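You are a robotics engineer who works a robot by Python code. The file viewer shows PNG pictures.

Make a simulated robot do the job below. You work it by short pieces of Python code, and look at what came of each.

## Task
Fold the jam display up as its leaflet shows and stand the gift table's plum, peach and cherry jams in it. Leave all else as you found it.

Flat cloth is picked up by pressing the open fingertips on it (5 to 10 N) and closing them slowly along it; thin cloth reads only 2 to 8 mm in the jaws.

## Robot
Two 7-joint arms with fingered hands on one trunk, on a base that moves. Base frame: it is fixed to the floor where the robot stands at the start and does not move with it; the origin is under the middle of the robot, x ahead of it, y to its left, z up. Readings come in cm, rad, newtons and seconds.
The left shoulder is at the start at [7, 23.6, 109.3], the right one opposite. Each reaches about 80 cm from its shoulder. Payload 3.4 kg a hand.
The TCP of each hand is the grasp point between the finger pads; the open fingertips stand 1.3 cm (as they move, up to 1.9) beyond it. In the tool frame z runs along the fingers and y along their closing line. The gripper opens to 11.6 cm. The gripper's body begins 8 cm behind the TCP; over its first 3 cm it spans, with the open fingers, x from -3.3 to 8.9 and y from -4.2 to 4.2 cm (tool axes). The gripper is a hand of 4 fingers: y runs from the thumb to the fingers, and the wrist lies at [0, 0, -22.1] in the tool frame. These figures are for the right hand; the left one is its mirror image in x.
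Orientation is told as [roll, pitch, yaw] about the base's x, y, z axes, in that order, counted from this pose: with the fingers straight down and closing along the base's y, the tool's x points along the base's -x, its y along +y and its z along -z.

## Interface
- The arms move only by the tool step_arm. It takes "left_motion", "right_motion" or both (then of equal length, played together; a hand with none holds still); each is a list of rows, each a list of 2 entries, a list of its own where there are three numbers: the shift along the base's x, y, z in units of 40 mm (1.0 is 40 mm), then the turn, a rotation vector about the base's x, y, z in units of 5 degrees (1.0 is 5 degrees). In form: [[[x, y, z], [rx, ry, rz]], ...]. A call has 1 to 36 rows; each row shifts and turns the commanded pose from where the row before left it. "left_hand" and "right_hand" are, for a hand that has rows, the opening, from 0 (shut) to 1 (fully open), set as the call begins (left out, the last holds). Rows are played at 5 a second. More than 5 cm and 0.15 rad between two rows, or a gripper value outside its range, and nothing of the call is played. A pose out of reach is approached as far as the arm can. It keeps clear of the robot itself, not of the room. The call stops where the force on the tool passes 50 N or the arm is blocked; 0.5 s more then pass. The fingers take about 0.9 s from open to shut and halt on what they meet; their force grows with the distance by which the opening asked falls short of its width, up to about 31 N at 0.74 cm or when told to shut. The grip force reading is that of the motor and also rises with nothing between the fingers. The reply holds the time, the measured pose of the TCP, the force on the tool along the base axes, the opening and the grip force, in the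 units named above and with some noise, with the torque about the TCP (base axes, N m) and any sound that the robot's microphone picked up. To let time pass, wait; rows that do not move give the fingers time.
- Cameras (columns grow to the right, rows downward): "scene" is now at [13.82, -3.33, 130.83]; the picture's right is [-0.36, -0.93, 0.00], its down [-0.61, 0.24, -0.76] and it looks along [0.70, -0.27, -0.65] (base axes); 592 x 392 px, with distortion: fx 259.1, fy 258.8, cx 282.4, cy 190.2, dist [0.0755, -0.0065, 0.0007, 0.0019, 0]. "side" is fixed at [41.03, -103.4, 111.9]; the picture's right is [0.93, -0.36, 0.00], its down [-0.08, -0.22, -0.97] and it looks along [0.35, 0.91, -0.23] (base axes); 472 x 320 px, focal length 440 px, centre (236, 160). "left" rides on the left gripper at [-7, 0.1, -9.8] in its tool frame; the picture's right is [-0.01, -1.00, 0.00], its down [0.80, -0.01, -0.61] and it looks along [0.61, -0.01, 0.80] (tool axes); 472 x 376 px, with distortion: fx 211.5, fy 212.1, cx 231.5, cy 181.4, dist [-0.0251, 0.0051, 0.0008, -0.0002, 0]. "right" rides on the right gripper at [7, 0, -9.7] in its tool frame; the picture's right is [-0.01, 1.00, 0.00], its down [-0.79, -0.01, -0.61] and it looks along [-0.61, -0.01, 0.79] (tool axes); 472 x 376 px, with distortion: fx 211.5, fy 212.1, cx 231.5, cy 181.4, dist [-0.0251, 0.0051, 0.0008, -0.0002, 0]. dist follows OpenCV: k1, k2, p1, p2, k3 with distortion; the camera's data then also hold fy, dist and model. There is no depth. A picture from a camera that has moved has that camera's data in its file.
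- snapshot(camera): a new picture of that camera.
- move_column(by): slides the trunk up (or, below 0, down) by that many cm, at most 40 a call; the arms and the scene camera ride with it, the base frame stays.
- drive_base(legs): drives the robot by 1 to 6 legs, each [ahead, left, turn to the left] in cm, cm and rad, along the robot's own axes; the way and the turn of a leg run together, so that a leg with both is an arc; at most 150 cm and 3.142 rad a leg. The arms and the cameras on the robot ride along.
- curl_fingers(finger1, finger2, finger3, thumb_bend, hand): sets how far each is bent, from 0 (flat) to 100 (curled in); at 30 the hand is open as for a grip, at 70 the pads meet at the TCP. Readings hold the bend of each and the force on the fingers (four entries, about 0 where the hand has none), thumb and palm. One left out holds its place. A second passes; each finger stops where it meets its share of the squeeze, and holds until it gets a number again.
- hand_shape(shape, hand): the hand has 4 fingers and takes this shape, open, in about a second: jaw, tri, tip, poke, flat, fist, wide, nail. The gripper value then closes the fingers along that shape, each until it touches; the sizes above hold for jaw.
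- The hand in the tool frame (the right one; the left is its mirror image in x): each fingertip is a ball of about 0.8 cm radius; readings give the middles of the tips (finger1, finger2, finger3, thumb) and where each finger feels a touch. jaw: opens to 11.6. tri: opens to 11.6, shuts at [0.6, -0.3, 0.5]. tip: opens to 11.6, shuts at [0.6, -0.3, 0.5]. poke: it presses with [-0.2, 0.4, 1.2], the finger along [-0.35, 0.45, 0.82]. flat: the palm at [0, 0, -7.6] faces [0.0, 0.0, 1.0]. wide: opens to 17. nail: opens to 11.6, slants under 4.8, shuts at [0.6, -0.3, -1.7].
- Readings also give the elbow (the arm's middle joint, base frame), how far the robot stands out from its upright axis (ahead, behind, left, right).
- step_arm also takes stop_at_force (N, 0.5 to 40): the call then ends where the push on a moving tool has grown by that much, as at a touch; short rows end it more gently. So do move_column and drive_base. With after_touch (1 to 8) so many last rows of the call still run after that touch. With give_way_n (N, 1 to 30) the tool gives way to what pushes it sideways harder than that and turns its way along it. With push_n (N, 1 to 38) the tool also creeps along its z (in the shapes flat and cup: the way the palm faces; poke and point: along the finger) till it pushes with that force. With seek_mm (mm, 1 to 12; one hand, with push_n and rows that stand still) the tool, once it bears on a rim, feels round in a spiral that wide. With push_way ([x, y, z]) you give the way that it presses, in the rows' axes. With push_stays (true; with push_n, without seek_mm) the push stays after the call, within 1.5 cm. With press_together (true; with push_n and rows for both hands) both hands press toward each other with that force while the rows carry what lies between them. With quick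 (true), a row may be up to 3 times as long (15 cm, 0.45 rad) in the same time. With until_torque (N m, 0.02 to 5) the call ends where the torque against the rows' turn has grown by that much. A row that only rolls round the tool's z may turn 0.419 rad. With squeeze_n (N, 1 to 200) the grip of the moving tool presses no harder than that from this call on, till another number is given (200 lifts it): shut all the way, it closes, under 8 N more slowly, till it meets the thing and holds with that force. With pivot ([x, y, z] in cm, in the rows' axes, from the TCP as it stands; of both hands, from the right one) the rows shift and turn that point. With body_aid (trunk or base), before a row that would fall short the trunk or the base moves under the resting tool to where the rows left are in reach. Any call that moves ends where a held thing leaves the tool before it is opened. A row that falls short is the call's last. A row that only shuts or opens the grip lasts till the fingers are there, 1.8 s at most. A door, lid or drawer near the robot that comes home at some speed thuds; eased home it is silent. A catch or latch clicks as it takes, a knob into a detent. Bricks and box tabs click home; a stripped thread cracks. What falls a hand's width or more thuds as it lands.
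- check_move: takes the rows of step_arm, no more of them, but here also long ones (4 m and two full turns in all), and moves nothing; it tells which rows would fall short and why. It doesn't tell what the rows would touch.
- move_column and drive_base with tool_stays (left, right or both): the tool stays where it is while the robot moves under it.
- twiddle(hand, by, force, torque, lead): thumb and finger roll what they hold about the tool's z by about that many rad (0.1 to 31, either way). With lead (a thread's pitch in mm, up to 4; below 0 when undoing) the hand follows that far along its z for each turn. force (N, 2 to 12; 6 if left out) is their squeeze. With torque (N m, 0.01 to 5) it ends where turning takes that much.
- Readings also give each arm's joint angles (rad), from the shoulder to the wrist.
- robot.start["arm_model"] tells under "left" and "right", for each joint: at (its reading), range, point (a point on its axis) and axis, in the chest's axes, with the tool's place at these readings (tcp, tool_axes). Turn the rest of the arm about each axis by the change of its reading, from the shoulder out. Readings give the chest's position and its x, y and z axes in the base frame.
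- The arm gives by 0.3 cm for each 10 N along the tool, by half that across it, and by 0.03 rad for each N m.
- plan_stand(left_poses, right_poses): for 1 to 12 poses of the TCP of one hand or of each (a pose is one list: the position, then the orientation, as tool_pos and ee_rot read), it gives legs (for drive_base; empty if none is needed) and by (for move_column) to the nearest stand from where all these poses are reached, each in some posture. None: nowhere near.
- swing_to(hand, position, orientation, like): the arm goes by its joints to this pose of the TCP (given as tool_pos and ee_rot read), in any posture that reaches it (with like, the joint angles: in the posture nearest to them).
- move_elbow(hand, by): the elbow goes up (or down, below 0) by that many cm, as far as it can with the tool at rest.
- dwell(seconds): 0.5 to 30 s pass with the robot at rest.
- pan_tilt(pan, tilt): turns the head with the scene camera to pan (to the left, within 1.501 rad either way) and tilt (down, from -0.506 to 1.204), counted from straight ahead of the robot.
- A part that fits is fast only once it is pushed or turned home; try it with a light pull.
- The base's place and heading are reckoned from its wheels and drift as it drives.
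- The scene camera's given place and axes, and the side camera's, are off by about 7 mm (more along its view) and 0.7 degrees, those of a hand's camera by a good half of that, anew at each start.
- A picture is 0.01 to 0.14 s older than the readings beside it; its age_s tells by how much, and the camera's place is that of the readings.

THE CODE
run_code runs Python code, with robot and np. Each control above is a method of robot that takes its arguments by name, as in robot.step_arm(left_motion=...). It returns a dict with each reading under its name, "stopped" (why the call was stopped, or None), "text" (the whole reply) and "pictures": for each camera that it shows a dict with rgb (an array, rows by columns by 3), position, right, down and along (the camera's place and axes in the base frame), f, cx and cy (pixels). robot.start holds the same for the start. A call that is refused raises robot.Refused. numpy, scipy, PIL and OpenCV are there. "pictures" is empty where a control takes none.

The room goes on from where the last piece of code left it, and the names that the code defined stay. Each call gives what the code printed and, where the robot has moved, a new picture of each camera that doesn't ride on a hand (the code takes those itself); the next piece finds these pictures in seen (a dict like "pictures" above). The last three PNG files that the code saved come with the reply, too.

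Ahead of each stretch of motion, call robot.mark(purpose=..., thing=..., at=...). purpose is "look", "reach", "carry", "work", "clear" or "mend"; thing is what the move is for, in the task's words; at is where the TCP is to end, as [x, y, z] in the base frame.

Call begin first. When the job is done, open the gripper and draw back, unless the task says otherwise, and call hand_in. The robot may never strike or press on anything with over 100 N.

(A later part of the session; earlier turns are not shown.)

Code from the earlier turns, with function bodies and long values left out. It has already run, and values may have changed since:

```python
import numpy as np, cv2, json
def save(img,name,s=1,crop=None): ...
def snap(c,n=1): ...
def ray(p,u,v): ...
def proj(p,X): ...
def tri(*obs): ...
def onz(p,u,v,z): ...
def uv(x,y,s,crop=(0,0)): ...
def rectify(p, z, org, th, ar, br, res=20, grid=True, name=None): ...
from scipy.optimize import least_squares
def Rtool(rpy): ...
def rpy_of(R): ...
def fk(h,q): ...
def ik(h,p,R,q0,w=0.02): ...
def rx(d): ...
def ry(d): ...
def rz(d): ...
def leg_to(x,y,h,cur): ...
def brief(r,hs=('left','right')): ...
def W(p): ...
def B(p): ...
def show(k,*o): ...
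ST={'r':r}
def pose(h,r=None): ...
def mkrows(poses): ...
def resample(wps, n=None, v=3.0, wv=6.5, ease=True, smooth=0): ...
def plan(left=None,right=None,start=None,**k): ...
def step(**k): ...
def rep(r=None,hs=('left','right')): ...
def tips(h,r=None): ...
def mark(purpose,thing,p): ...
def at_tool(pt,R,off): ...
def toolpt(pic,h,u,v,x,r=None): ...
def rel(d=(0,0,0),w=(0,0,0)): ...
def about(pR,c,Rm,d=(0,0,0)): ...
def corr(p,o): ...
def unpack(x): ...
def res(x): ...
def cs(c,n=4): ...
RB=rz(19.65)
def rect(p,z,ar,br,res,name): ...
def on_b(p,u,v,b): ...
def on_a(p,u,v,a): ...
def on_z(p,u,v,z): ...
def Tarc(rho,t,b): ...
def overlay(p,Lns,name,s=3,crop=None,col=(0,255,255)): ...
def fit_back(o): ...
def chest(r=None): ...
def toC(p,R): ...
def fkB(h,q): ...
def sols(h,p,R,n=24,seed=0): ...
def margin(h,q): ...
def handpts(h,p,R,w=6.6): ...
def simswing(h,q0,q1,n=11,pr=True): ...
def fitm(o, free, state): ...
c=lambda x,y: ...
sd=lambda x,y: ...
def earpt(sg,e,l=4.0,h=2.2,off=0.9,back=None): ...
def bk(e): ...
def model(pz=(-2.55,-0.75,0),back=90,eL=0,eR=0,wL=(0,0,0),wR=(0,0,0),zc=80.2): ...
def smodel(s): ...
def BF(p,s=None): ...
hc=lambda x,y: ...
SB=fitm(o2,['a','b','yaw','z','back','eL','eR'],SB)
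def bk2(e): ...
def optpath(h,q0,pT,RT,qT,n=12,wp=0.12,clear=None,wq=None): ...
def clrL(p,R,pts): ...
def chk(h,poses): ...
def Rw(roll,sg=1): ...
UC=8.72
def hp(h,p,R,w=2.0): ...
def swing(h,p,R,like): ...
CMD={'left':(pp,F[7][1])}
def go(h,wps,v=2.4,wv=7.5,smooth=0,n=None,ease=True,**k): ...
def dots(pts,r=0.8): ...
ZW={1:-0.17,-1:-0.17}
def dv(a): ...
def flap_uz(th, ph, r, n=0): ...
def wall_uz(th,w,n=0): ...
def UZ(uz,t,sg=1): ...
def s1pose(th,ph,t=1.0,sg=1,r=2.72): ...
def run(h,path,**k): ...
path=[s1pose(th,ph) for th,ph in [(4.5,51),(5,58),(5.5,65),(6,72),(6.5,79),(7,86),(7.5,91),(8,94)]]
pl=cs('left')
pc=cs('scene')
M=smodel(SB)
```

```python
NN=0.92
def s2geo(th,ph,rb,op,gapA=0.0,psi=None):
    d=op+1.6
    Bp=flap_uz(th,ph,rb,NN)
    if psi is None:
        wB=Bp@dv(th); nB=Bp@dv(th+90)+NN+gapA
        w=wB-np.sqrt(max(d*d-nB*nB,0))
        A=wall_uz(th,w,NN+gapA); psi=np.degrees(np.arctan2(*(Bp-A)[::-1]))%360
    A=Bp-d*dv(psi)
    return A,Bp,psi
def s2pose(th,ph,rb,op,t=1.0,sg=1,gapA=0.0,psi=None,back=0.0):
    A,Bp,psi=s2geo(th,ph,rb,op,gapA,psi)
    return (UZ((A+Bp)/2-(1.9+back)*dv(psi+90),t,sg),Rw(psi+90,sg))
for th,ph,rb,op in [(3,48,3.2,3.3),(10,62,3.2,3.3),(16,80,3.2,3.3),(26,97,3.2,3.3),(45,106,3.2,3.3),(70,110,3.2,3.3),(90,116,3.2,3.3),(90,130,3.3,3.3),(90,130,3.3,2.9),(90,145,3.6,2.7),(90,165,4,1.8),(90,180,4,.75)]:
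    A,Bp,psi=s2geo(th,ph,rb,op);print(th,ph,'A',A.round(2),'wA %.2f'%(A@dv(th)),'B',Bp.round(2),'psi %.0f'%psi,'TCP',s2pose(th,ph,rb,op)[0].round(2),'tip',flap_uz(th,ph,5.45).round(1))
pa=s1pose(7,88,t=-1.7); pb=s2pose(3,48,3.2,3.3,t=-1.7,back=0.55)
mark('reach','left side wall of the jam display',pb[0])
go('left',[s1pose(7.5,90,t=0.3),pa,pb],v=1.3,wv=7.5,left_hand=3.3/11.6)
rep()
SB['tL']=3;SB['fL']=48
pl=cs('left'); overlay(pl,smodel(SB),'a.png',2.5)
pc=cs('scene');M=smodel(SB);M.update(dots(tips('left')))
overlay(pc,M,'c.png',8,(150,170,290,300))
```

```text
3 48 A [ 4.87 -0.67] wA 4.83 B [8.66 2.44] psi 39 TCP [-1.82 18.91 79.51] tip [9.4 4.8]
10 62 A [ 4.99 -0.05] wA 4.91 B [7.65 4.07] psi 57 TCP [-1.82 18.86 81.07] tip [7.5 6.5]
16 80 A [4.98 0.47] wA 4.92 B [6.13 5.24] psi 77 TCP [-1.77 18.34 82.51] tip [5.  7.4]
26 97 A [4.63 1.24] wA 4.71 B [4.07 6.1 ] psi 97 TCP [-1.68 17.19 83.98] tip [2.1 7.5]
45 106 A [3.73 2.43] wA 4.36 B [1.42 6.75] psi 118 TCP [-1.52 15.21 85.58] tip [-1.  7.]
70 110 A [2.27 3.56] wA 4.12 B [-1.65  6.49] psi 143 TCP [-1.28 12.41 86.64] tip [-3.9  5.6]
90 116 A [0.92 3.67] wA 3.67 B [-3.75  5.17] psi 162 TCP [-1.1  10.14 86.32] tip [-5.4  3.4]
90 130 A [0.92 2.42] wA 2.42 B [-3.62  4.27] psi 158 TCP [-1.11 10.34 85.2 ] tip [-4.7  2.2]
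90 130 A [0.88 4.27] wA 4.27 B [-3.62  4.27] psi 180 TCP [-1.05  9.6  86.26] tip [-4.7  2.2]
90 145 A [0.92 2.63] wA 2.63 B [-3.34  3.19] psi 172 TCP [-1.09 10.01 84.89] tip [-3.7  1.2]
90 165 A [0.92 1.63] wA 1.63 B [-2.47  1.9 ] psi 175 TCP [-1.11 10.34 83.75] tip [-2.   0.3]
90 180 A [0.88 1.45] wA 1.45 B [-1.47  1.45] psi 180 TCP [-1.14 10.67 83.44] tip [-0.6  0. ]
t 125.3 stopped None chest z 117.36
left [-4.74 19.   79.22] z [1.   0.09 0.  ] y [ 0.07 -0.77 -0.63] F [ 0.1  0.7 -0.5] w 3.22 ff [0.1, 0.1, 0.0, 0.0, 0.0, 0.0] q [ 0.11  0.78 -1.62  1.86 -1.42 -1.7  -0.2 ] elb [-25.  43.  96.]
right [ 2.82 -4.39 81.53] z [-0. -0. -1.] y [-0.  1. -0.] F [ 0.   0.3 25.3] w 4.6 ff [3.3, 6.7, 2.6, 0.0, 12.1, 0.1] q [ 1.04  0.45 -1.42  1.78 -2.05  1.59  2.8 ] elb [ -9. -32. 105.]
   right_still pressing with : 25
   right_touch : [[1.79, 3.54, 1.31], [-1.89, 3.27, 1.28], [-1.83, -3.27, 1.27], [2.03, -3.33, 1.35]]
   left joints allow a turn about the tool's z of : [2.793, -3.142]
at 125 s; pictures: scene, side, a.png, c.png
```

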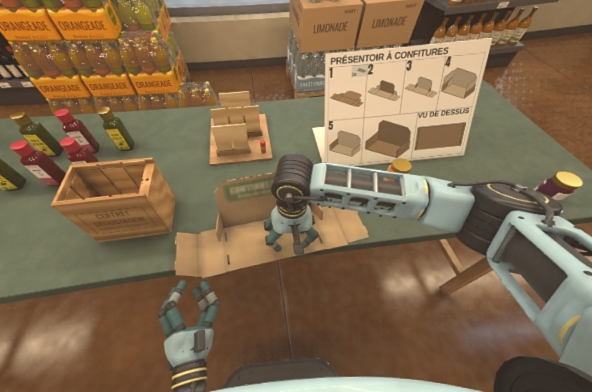

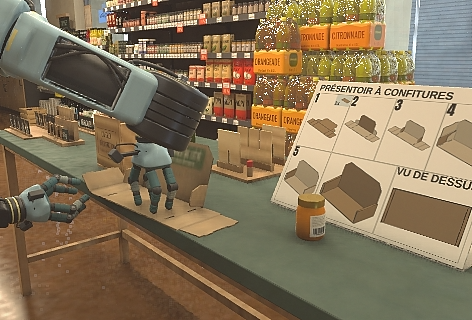

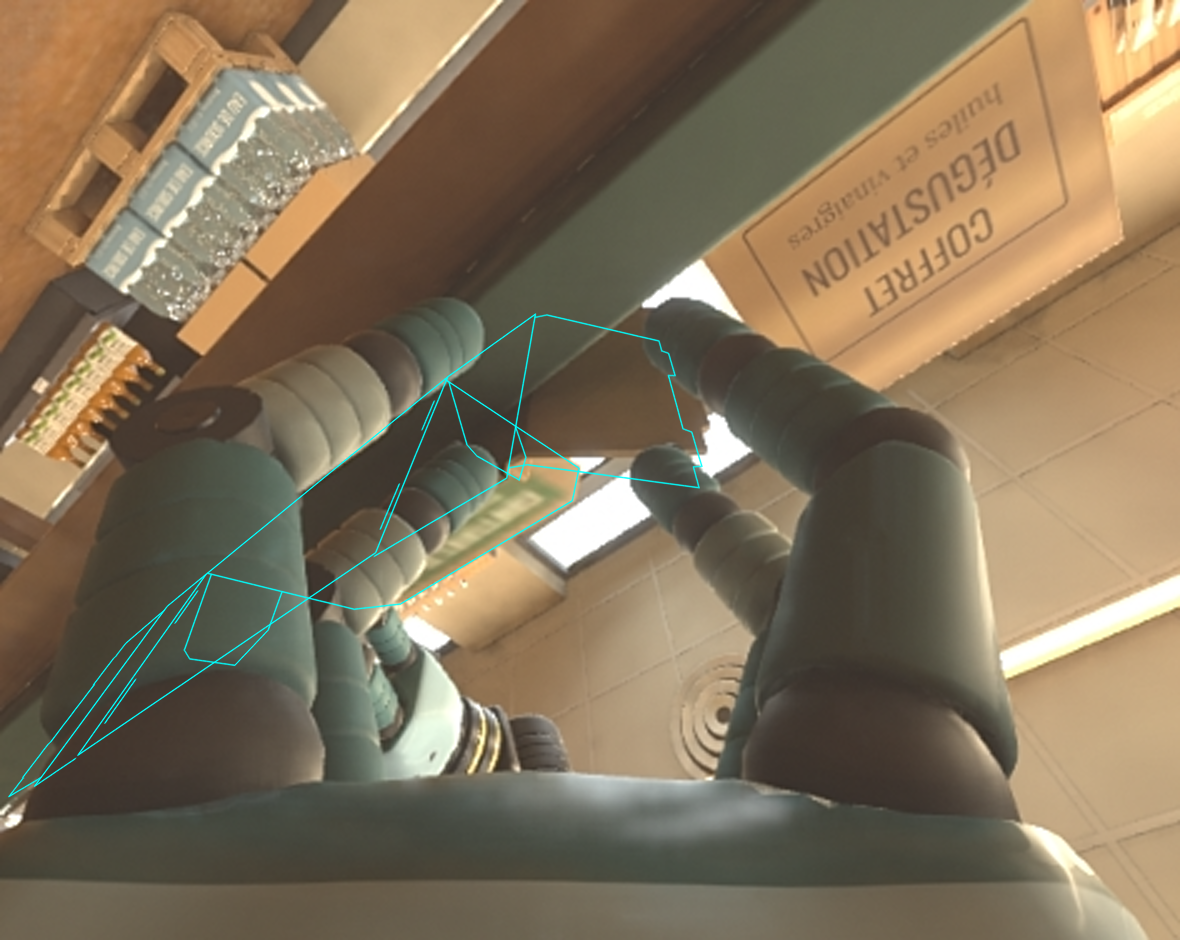

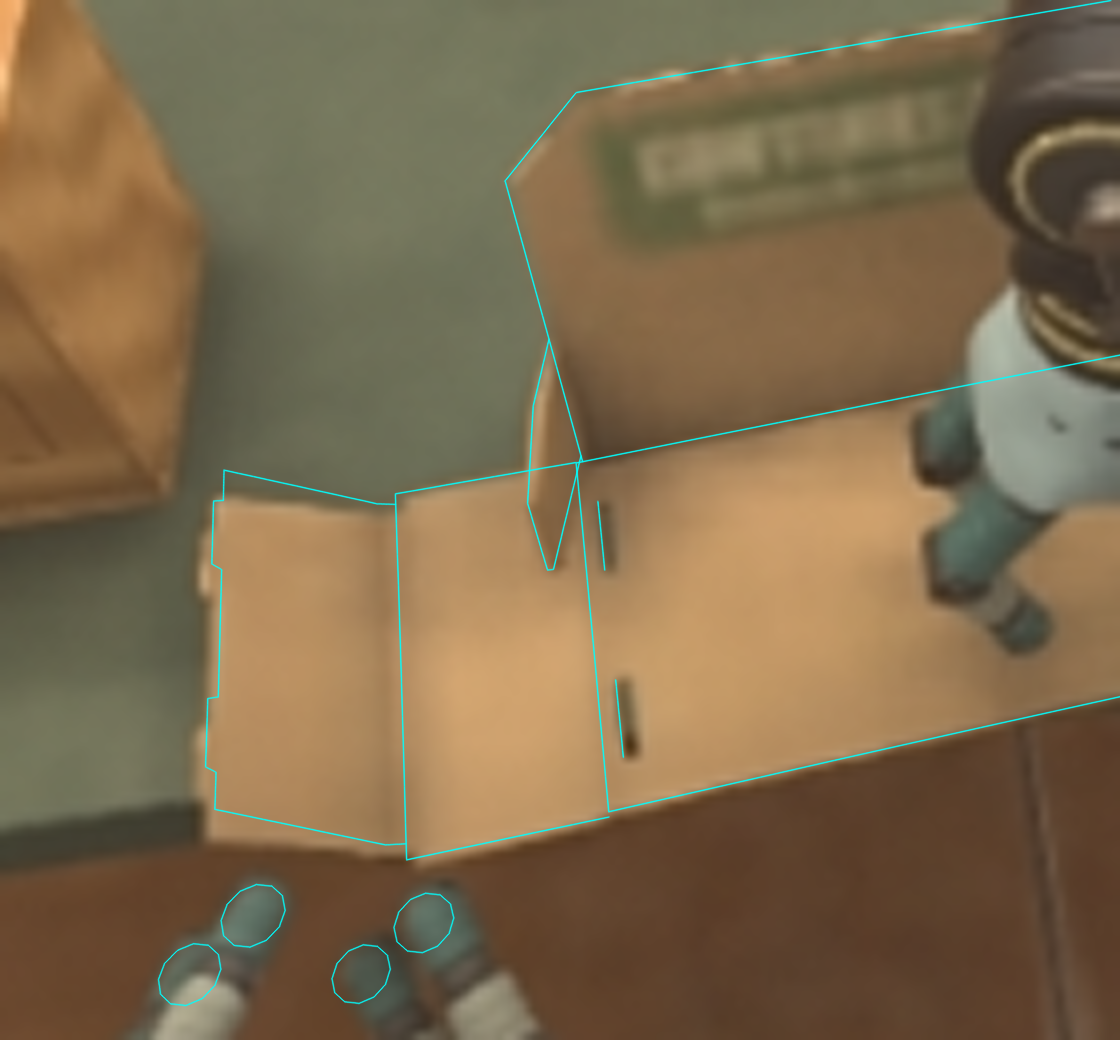

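```python
def uvc(x,y,s,crop): return np.array([(x+0.5)/s-0.5+crop[0],(y+0.5)/s-0.5+crop[1]])
def fitwall(obs,sg=1,x0=(0,35)):
    # obs: (pic,uv,kind,r,t)
    def f(x):
        out=[]
        for pic,u,kind,r,t in obs:
            uz=flap_uz(x[0],x[1],r) if kind=='f' else wall_uz(x[0],r)
            out.append(proj(pic,W(BF([t,sg*(11.7+uz[0]),uz[1]]))[None])[0]-u)
        return np.concatenate(out)
    s=least_squares(f,x0); return s.x.round(1),s.fun.round(1)
cr=(150,170)
print(fitwall([(pc,uvc(200,842,8,cr),'f',5.15,0.6),(pc,uvc(208,497,8,cr),'f',5.15,10.7),(pc,uvc(406,865,8,cr),'w',5.45,-0.15),(pl,uvc(705,453,2.5,(0,0)),'f',5.15,0.6)]))
SB['tL']=0;SB['fL']=37
im=dict(pl);im['rgb']=np.clip((pl['rgb'].astype(float)/255)**0.55*255,0,255).astype(np.uint8)
overlay(im,smodel(SB),'a.png',6,(130,100,310,250))
```

```text
(array([ 0.9, 38.1]), array([-0.6, -1.4, -0.2, -0.5,  0.2, -0.4, -0.4, -0.3]))
at 125 s; pictures: a.png
```

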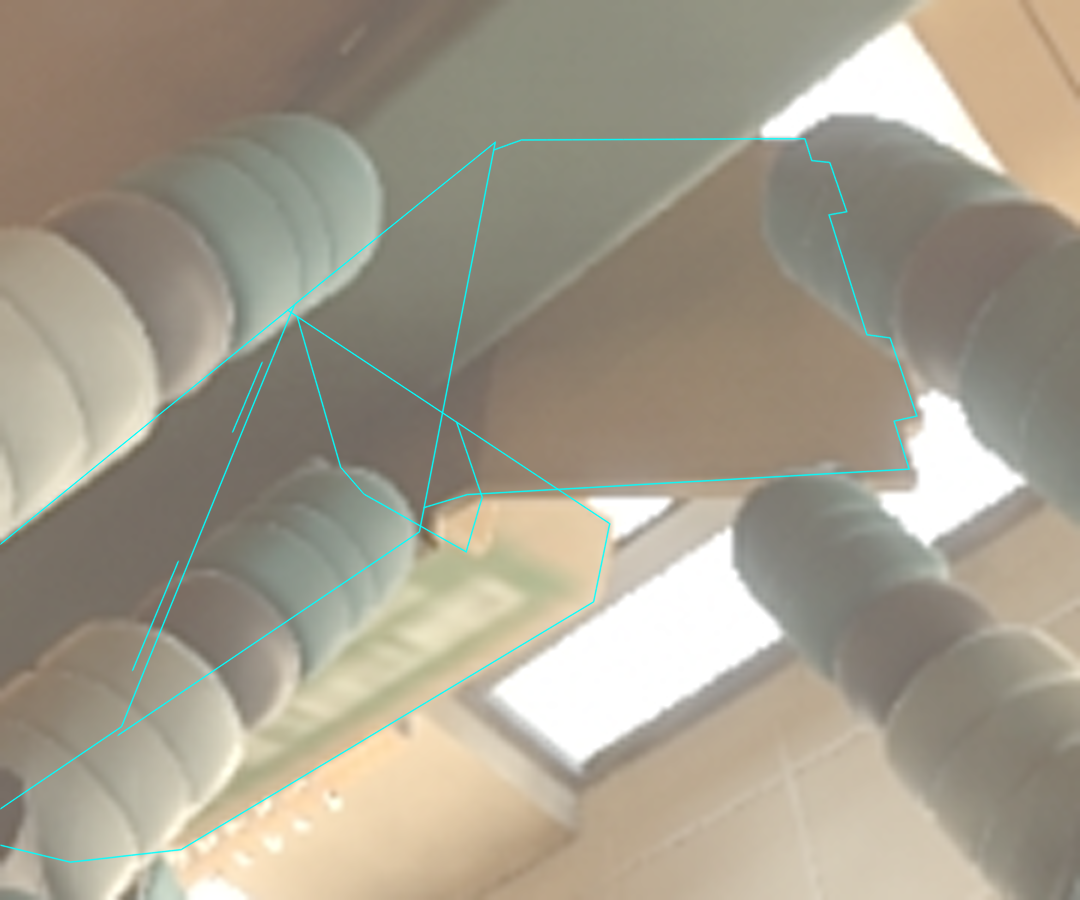

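```python
OP=3.3
go('left',[s2pose(1,38,3.2,OP,t=-0.9,back=0.5),s2pose(1,38,3.2,OP,t=1.0,back=0.5)],v=1.1,stop_at_force=5)
rep(hs=('left',))
if ST['r']['stopped'] is None:
    wp=[s2pose(th,ph,3.2,OP) for th,ph in [(1,38),(8,48),(13,62),(18,80),(27,97),(45,106)]]
    mark('work','left side wall of the jam display',s2pose(90,180,4,.75)[0])
    go('left',wp,v=0.9,wv=7.0)
    rep(); print((RB.T@np.array(ST['r']['left_torque'])).round(3))
    SB['tL']=45;SB['fL']=106
pl=cs('left'); overlay(pl,smodel(SB),'a.png',2.5)
pc=cs('scene');M=smodel(SB);M.update(dots(tips('left')))
overlay(pc,M,'c.png',8,(150,170,290,300))
```

```text
t 127.1 stopped None chest z 117.36
left [-1.79 19.05 78.47] z [1.   0.09 0.  ] y [ 0.08 -0.86 -0.5 ] F [ 0.2 -0.7  0.7] w 3.22 ff [0.0, 0.1, 0.0, 0.1, 0.2, 0.0] q [ 0.14  0.76 -1.57  1.82 -1.38 -1.64 -0.01] elb [-24.  42.  96.]
   right_still pressing with : 25
   right_touch : [[1.83, 3.42, 1.39], [-1.88, 3.03, 1.46], [-1.88, -3.43, 1.33], [1.74, -3.31, 1.27]]
   left joints allow a turn about the tool's z of : [2.967, -2.967]
t 130.9 stopped None chest z 117.33
left [-1.64 15.22 85.87] z [1.   0.08 0.  ] y [-0.04  0.47 -0.88] F [0.8 2.  0.8] w 3.22 ff [0.0, 0.0, 1.7, 0.1, 0.0, 0.1] q [ 0.27  0.76 -1.66  2.09 -1.32 -1.73 -1.81] elb [-22.  42.  96.]
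right [ 2.87 -4.43 81.69] z [ 0.  0. -1.] y [-0.  1.  0.] F [-0.6  1.7 25.5] w 4.49 ff [9.3, 3.7, 9.2, 0.1, 3.1, 0.1] q [ 1.04  0.45 -1.42  1.79 -2.05  1.58  2.8 ] elb [-10. -32. 105.]
   left_touch : [None, None, [2.34, -2.22, 0.5], None]
   right_still pressing with : 25
   right_touch : [[1.87, 3.4, 1.4], [-1.86, 3.13, 1.39], [-1.81, -3.52, 1.39], [1.87, -3.33, 1.41]]
   left joints allow a turn about the tool's z of : [1.222, -4.712]
[-0.05   0.007  0.02 ]
at 131 s; pictures: scene, side, a.png, c.png
```

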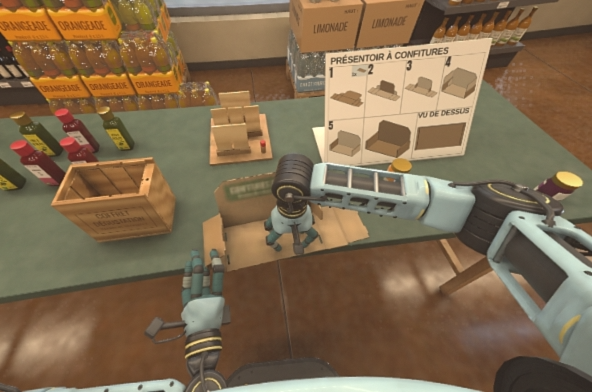

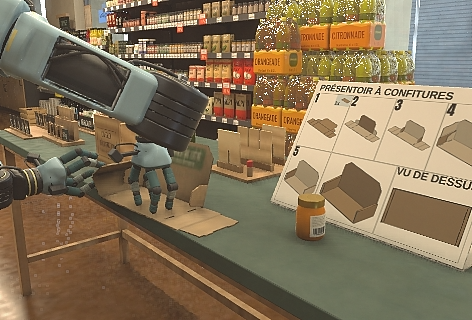

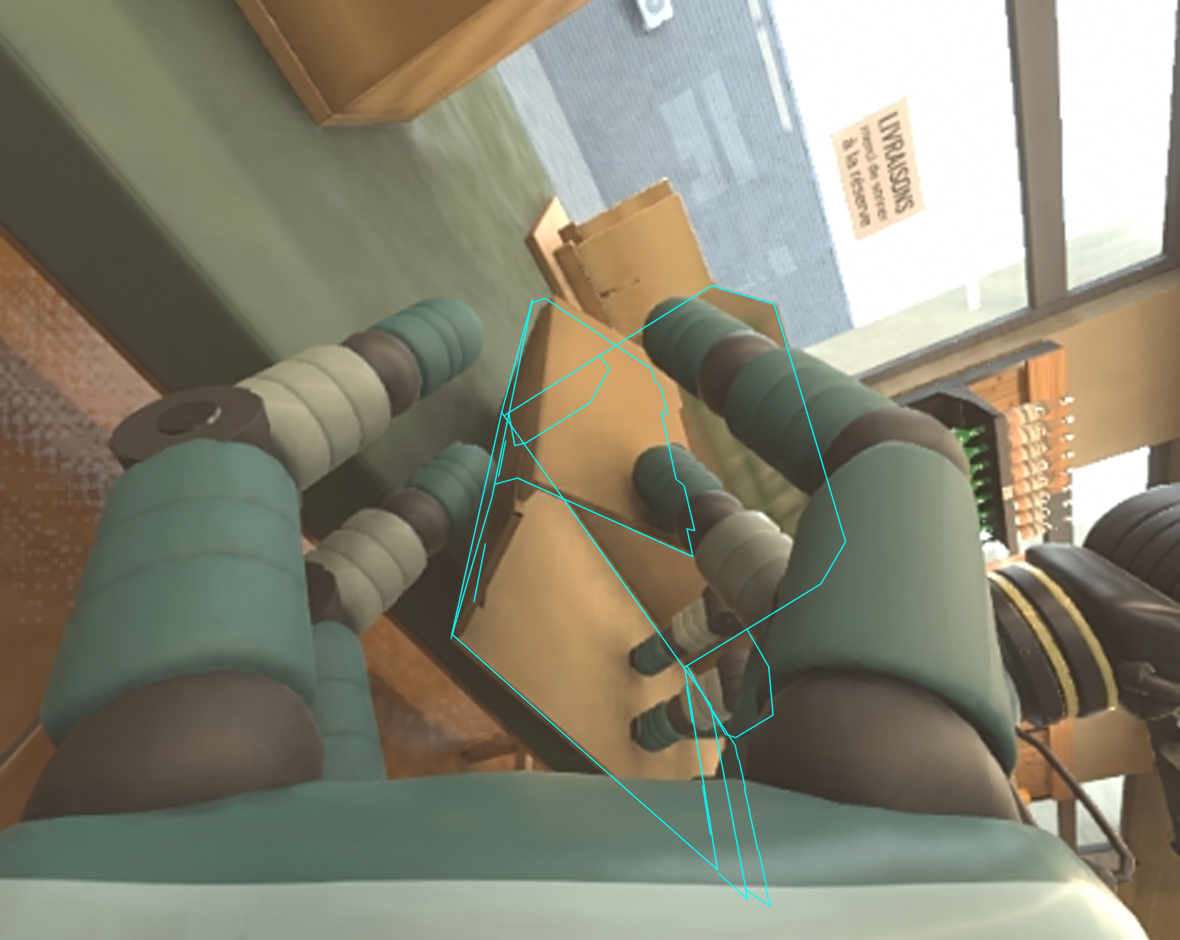

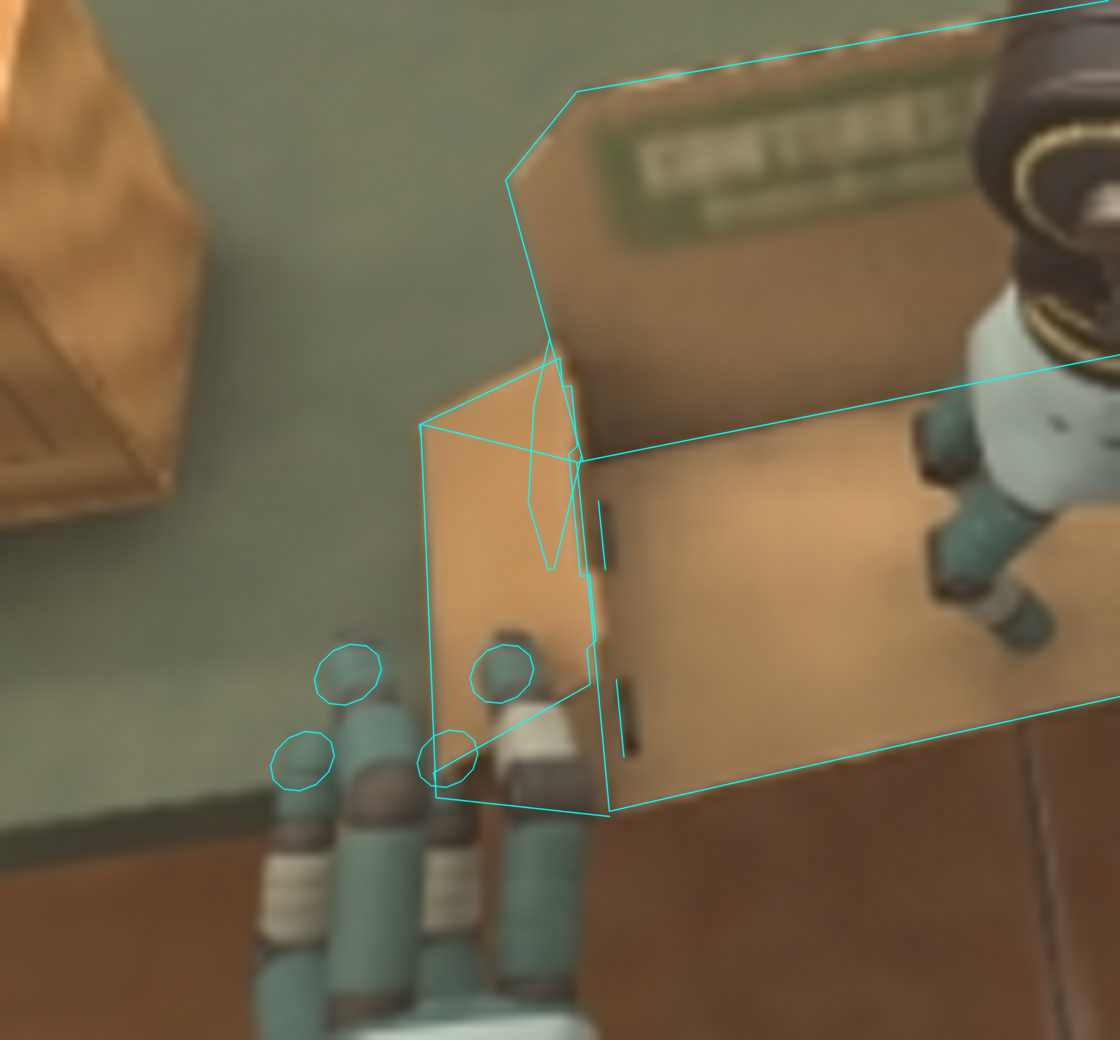

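```python
wp=[s2pose(th,ph,3.25,OP) for th,ph in [(58,109),(70,112),(80,115)]]+[s2pose(87,121,3.3,OP,psi=161),s2pose(89,130,3.35,OP,psi=167)]
go('left',wp,v=0.8,wv=6.5)
rep(); print((RB.T@np.array(ST['r']['left_torque'])).round(3))
SB['tL']=89;SB['fL']=130;SB['eL']=90
pl=cs('left'); overlay(pl,smodel(SB),'a.png',2.5)
save(pl['rgb'],'b.png',6,(150,90,330,280))
pc=cs('scene');M=smodel(SB);M.update(dots(tips('left')))
overlay(pc,M,'c.png',8,(150,170,290,300))
```

```text
t 133.5 stopped None chest z 117.33
left [-1.11 10.17 85.86] z [1.   0.09 0.  ] y [-0.08  0.97 -0.23] F [-0.8 -0.4  2.4] w 3.21 ff [0.0, 0.1, 1.9, 0.0, 0.1, 0.0] q [ 0.32  0.57 -1.69  1.99 -1.27 -1.78 -2.73] elb [-20.  38.  94.]
right [ 2.93 -4.54 81.6 ] z [-0. -0. -1.] y [-0.  1. -0.] F [-1.1  1.1 24.6] w 4.47 ff [4.9, 6.5, 2.7, 0.0, 11.1, 0.0] q [ 1.04  0.45 -1.42  1.78 -2.05  1.59  2.8 ] elb [-10. -32. 105.]
   left_touch : [None, None, [2.24, -1.98, 0.57], None]
   right_still pressing with : 25
   right_touch : [[1.78, 3.41, 1.28], [-1.91, 3.28, 1.27], [-1.93, -2.99, 1.37], [1.87, -3.45, 1.32]]
   left joints allow a turn about the tool's z of : [0.349, -5.76]
[-0.082  0.008  0.   ]
at 134 s; pictures: scene, side, a.png, b.png, c.png
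```

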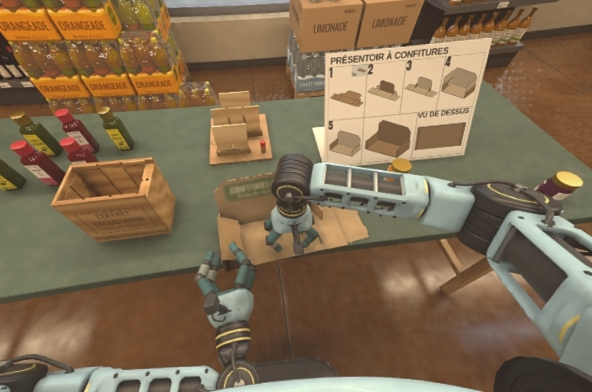

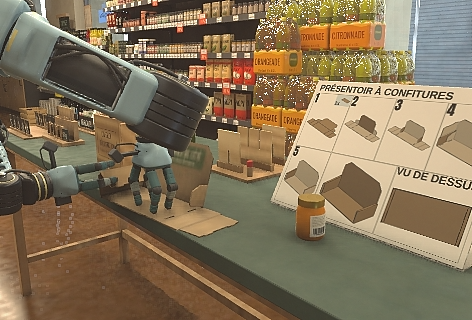

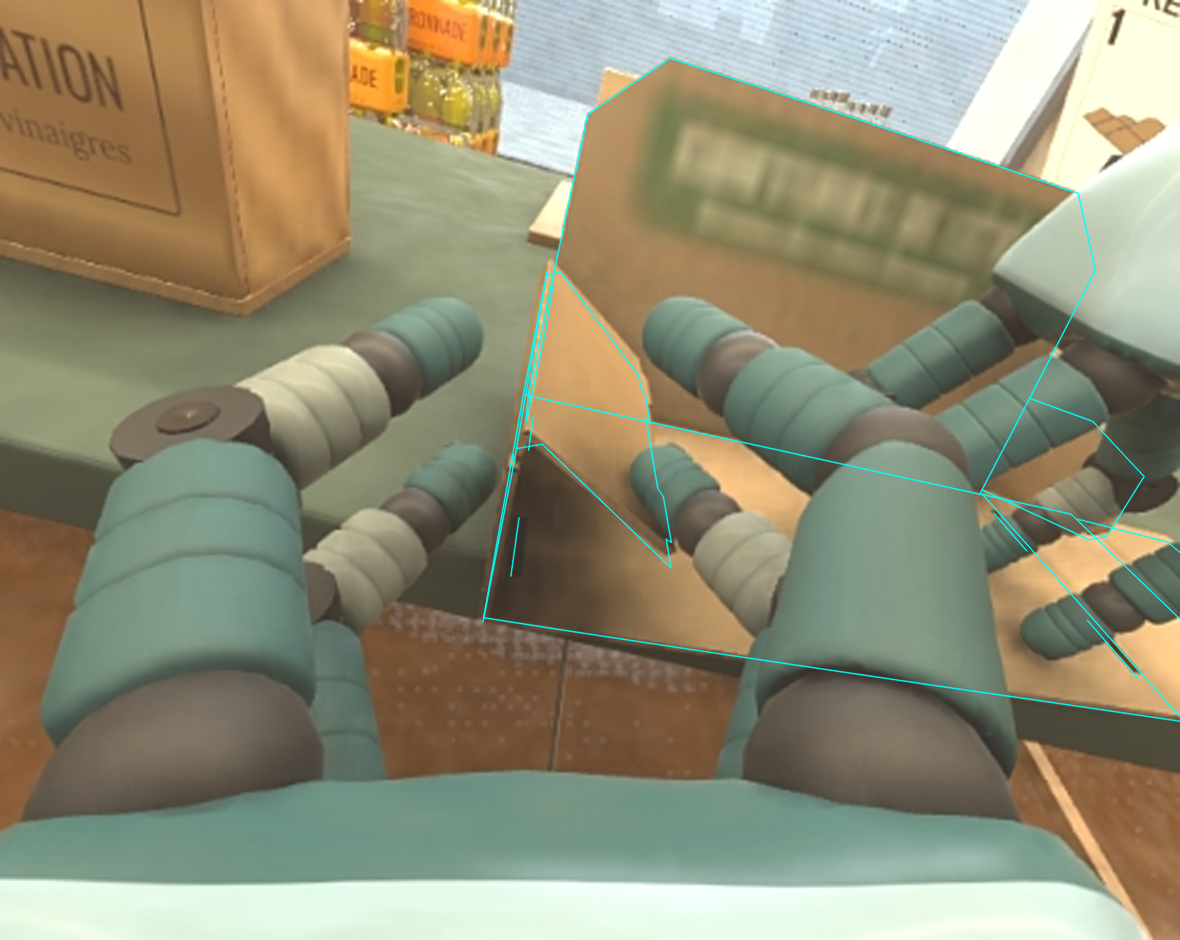

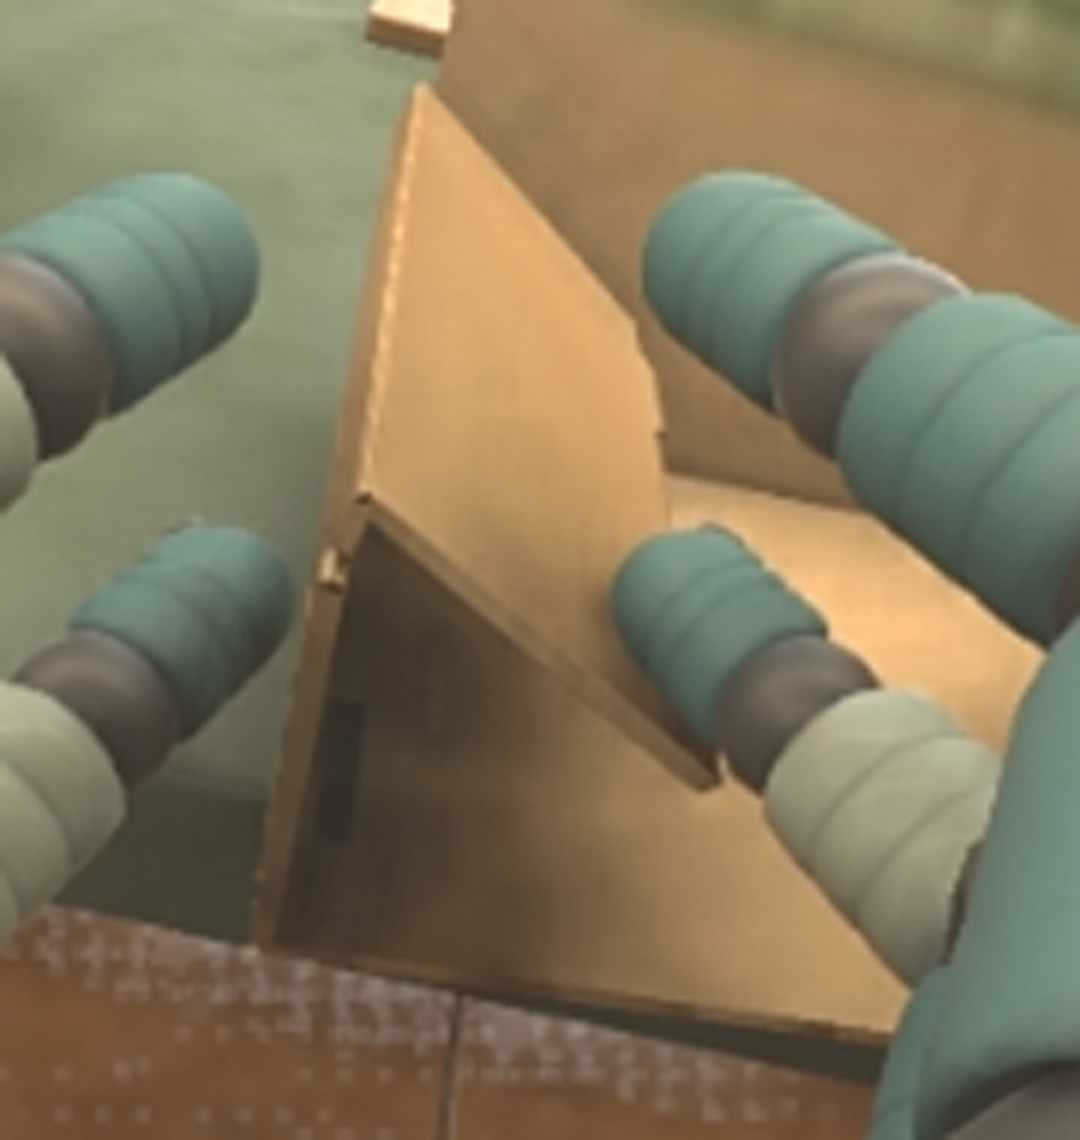

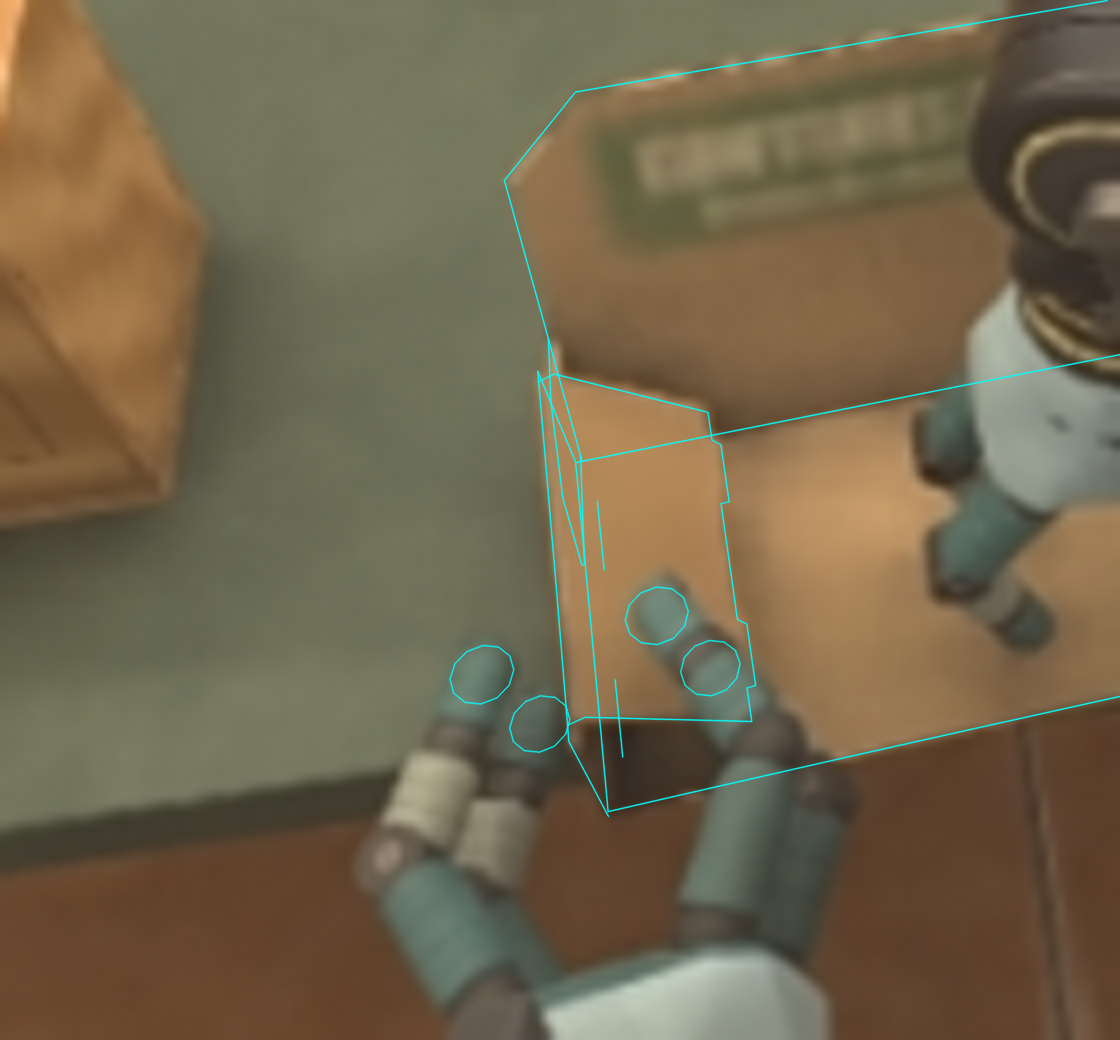

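```python
def bright(p,g=0.55):
    q=dict(p);q['rgb']=np.clip((p['rgb'].astype(float)/255)**g*255,0,255).astype(np.uint8);return q
pl=cs('left',10)
def m3(wL,wR=(0,0,0)): return model((SB['a'],SB['b'],SB['yaw']),SB['back'],SB['eL'],SB['eR'],wL,wR,SB['z'])
save(bright(pl)['rgb'],'a.png',12,(180,160,280,260))
overlay(bright(pl),m3((89,35,92)),'b.png',12,(180,160,280,260))
psd=cs('side',8)
overlay(bright(psd,0.7),m3((89,35,92)),'c.png',10,(70,140,170,220))
```

```text
at 134 s; pictures: a.png, b.png, c.png
```

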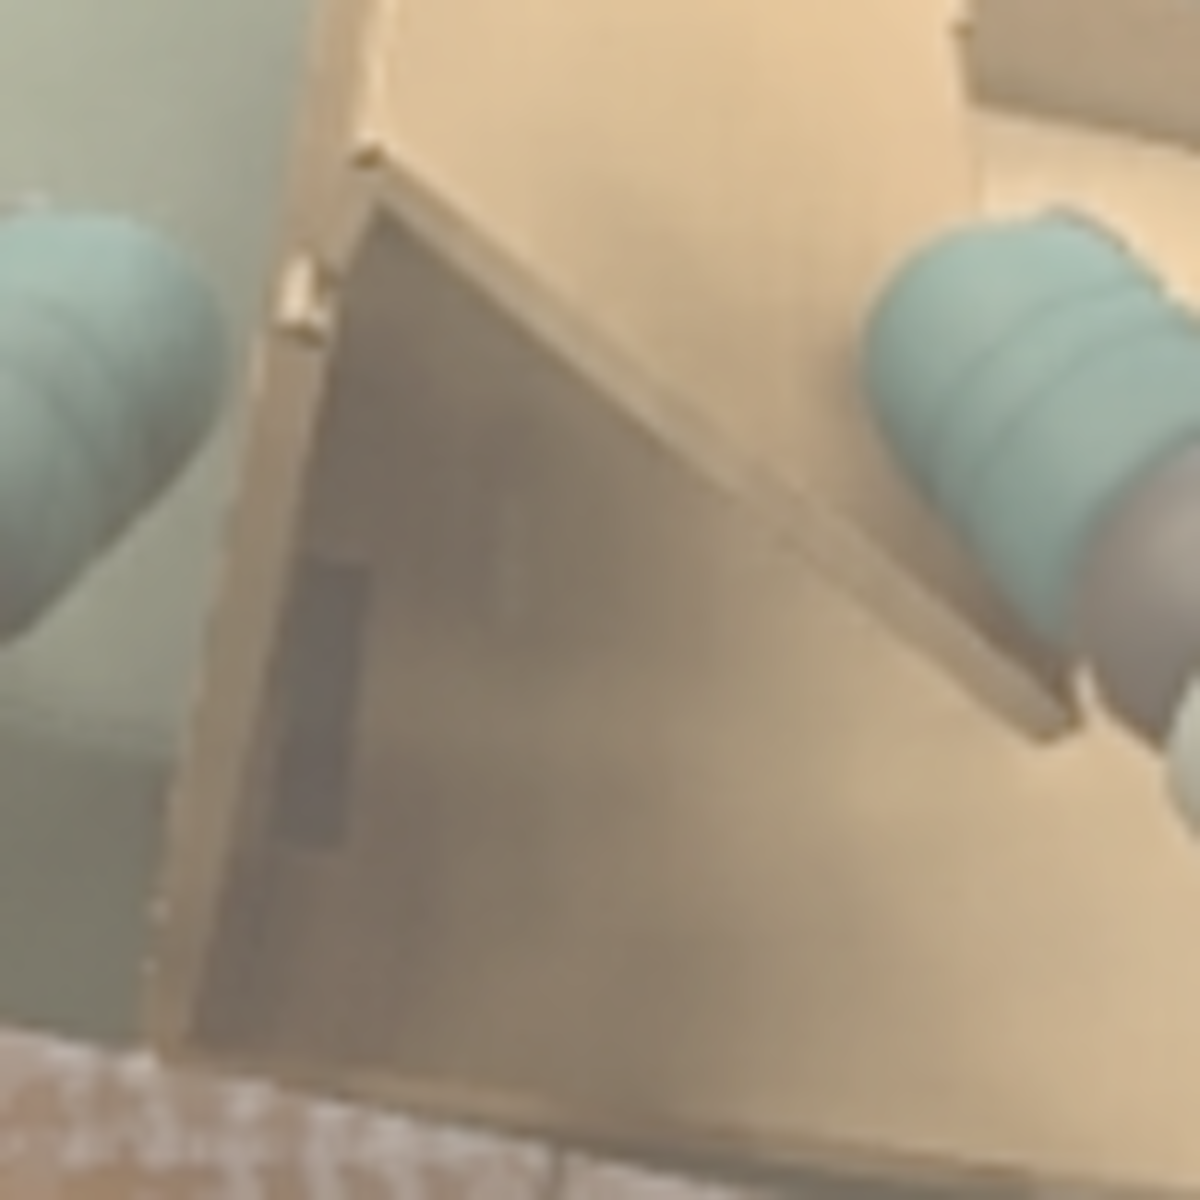

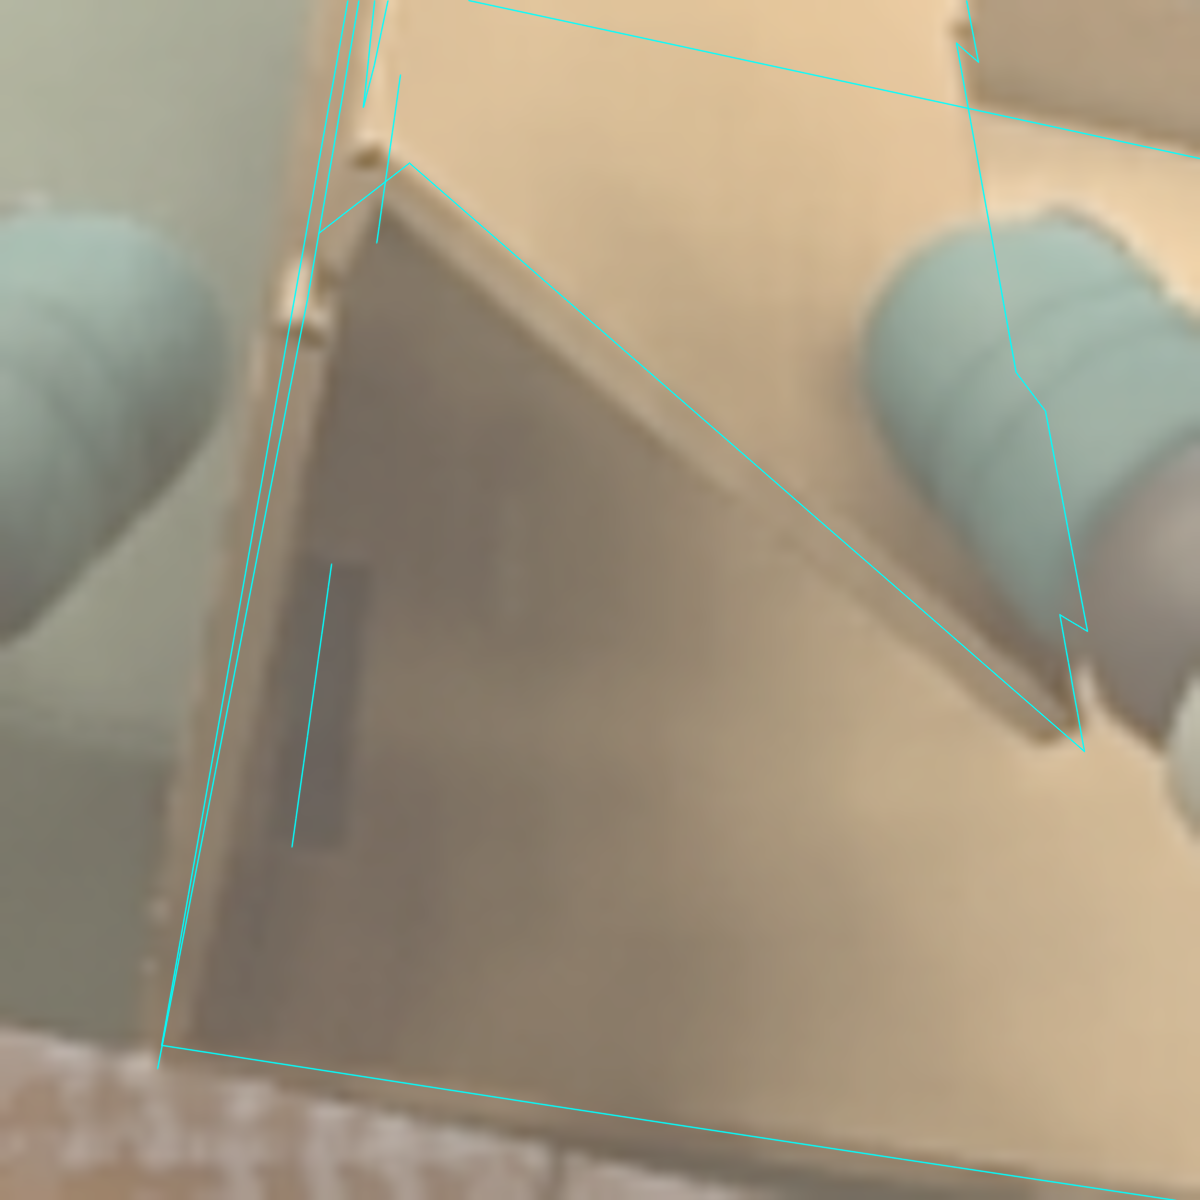

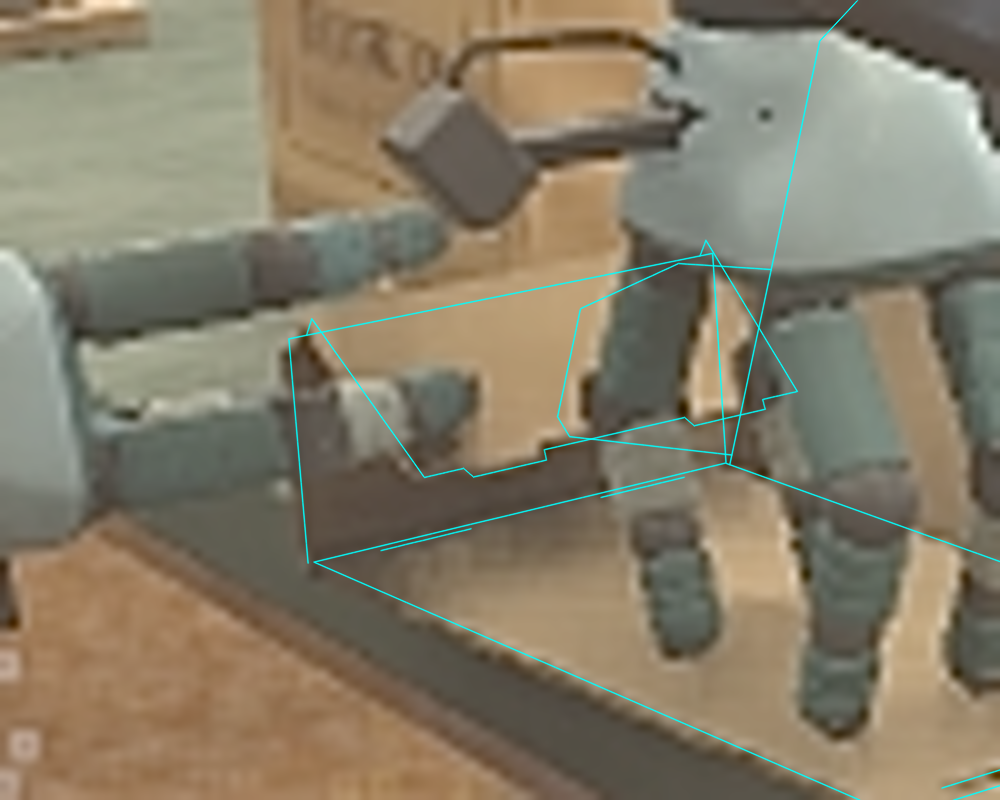

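```python
def s3pose(w,op,psi=180,t=1.0,sg=1,uA=0.92):
    A=np.array([uA,w]);Bp=A+(op+1.6)*dv(psi)
    return (UZ((A+Bp)/2-1.9*dv(psi+90),t,sg),Rw(psi+90,sg))
go('left',[s3pose(3.15,2.3,176)],n=3,left_hand=2.3/11.6)
rep(hs=('left',))
pl=cs('left',6);save(bright(pl,0.7)['rgb'],'a.png',8,(170,130,300,270))
go('left',[s3pose(2.4,1.4,180)],n=3,left_hand=1.4/11.6)
rep(hs=('left',))
pl=cs('left',6);save(bright(pl,0.7)['rgb'],'b.png',8,(170,110,300,250))
pc=cs('scene');M=m3((90,30,135));M.update(dots(tips('left')))
overlay(pc,M,'c.png',8,(150,170,290,300))
```

```text
t 134.9 stopped None chest z 117.21
left [-1.07  9.89 85.8 ] z [1.   0.09 0.  ] y [-0.08  0.99 -0.08] F [ 0.3 -1.6 13.2] w 2.23 ff [0.0, 0.8, 11.6, 0.0, 0.0, 0.1] q [ 0.33  0.56 -1.7   1.98 -1.27 -1.78 -2.88] elb [-20.  37.  94.]
   left_touch : [None, [1.91, 1.41, 0.52], [2.23, -2.04, 0.52], None]
   right_still pressing with : 25
   right_touch : [[1.99, 3.55, 1.38], [-1.82, 3.36, 1.42], [-1.77, -3.4, 1.28], [1.65, -3.36, 1.24]]
   left joints allow a turn about the tool's z of : [0.175, -5.934]
t 136.3 stopped None chest z 117.29
left [-1.14  9.99 85.66] z [1.   0.08 0.02] y [-0.08  1.   -0.04] F [ 0.3 -4.2 38.2] w 1.78 ff [0.0, 12.9, 40.4, 0.0, 0.0, 0.1] q [ 0.33  0.56 -1.71  1.96 -1.29 -1.78 -2.9 ] elb [-20.  37.  94.]
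   left_touch : [None, [1.94, 1.42, 0.46], [2.24, -2.12, 0.6], None]
   right_still pressing with : 25
   right_touch : [[1.78, 3.54, 1.35], [-1.77, 3.28, 1.45], [-1.84, -3.3, 1.43], [1.76, -3.29, 1.44]]
   left joints allow a turn about the tool's z of : [0.175, -5.934]
at 136 s; pictures: scene, side, a.png, b.png, c.png
```

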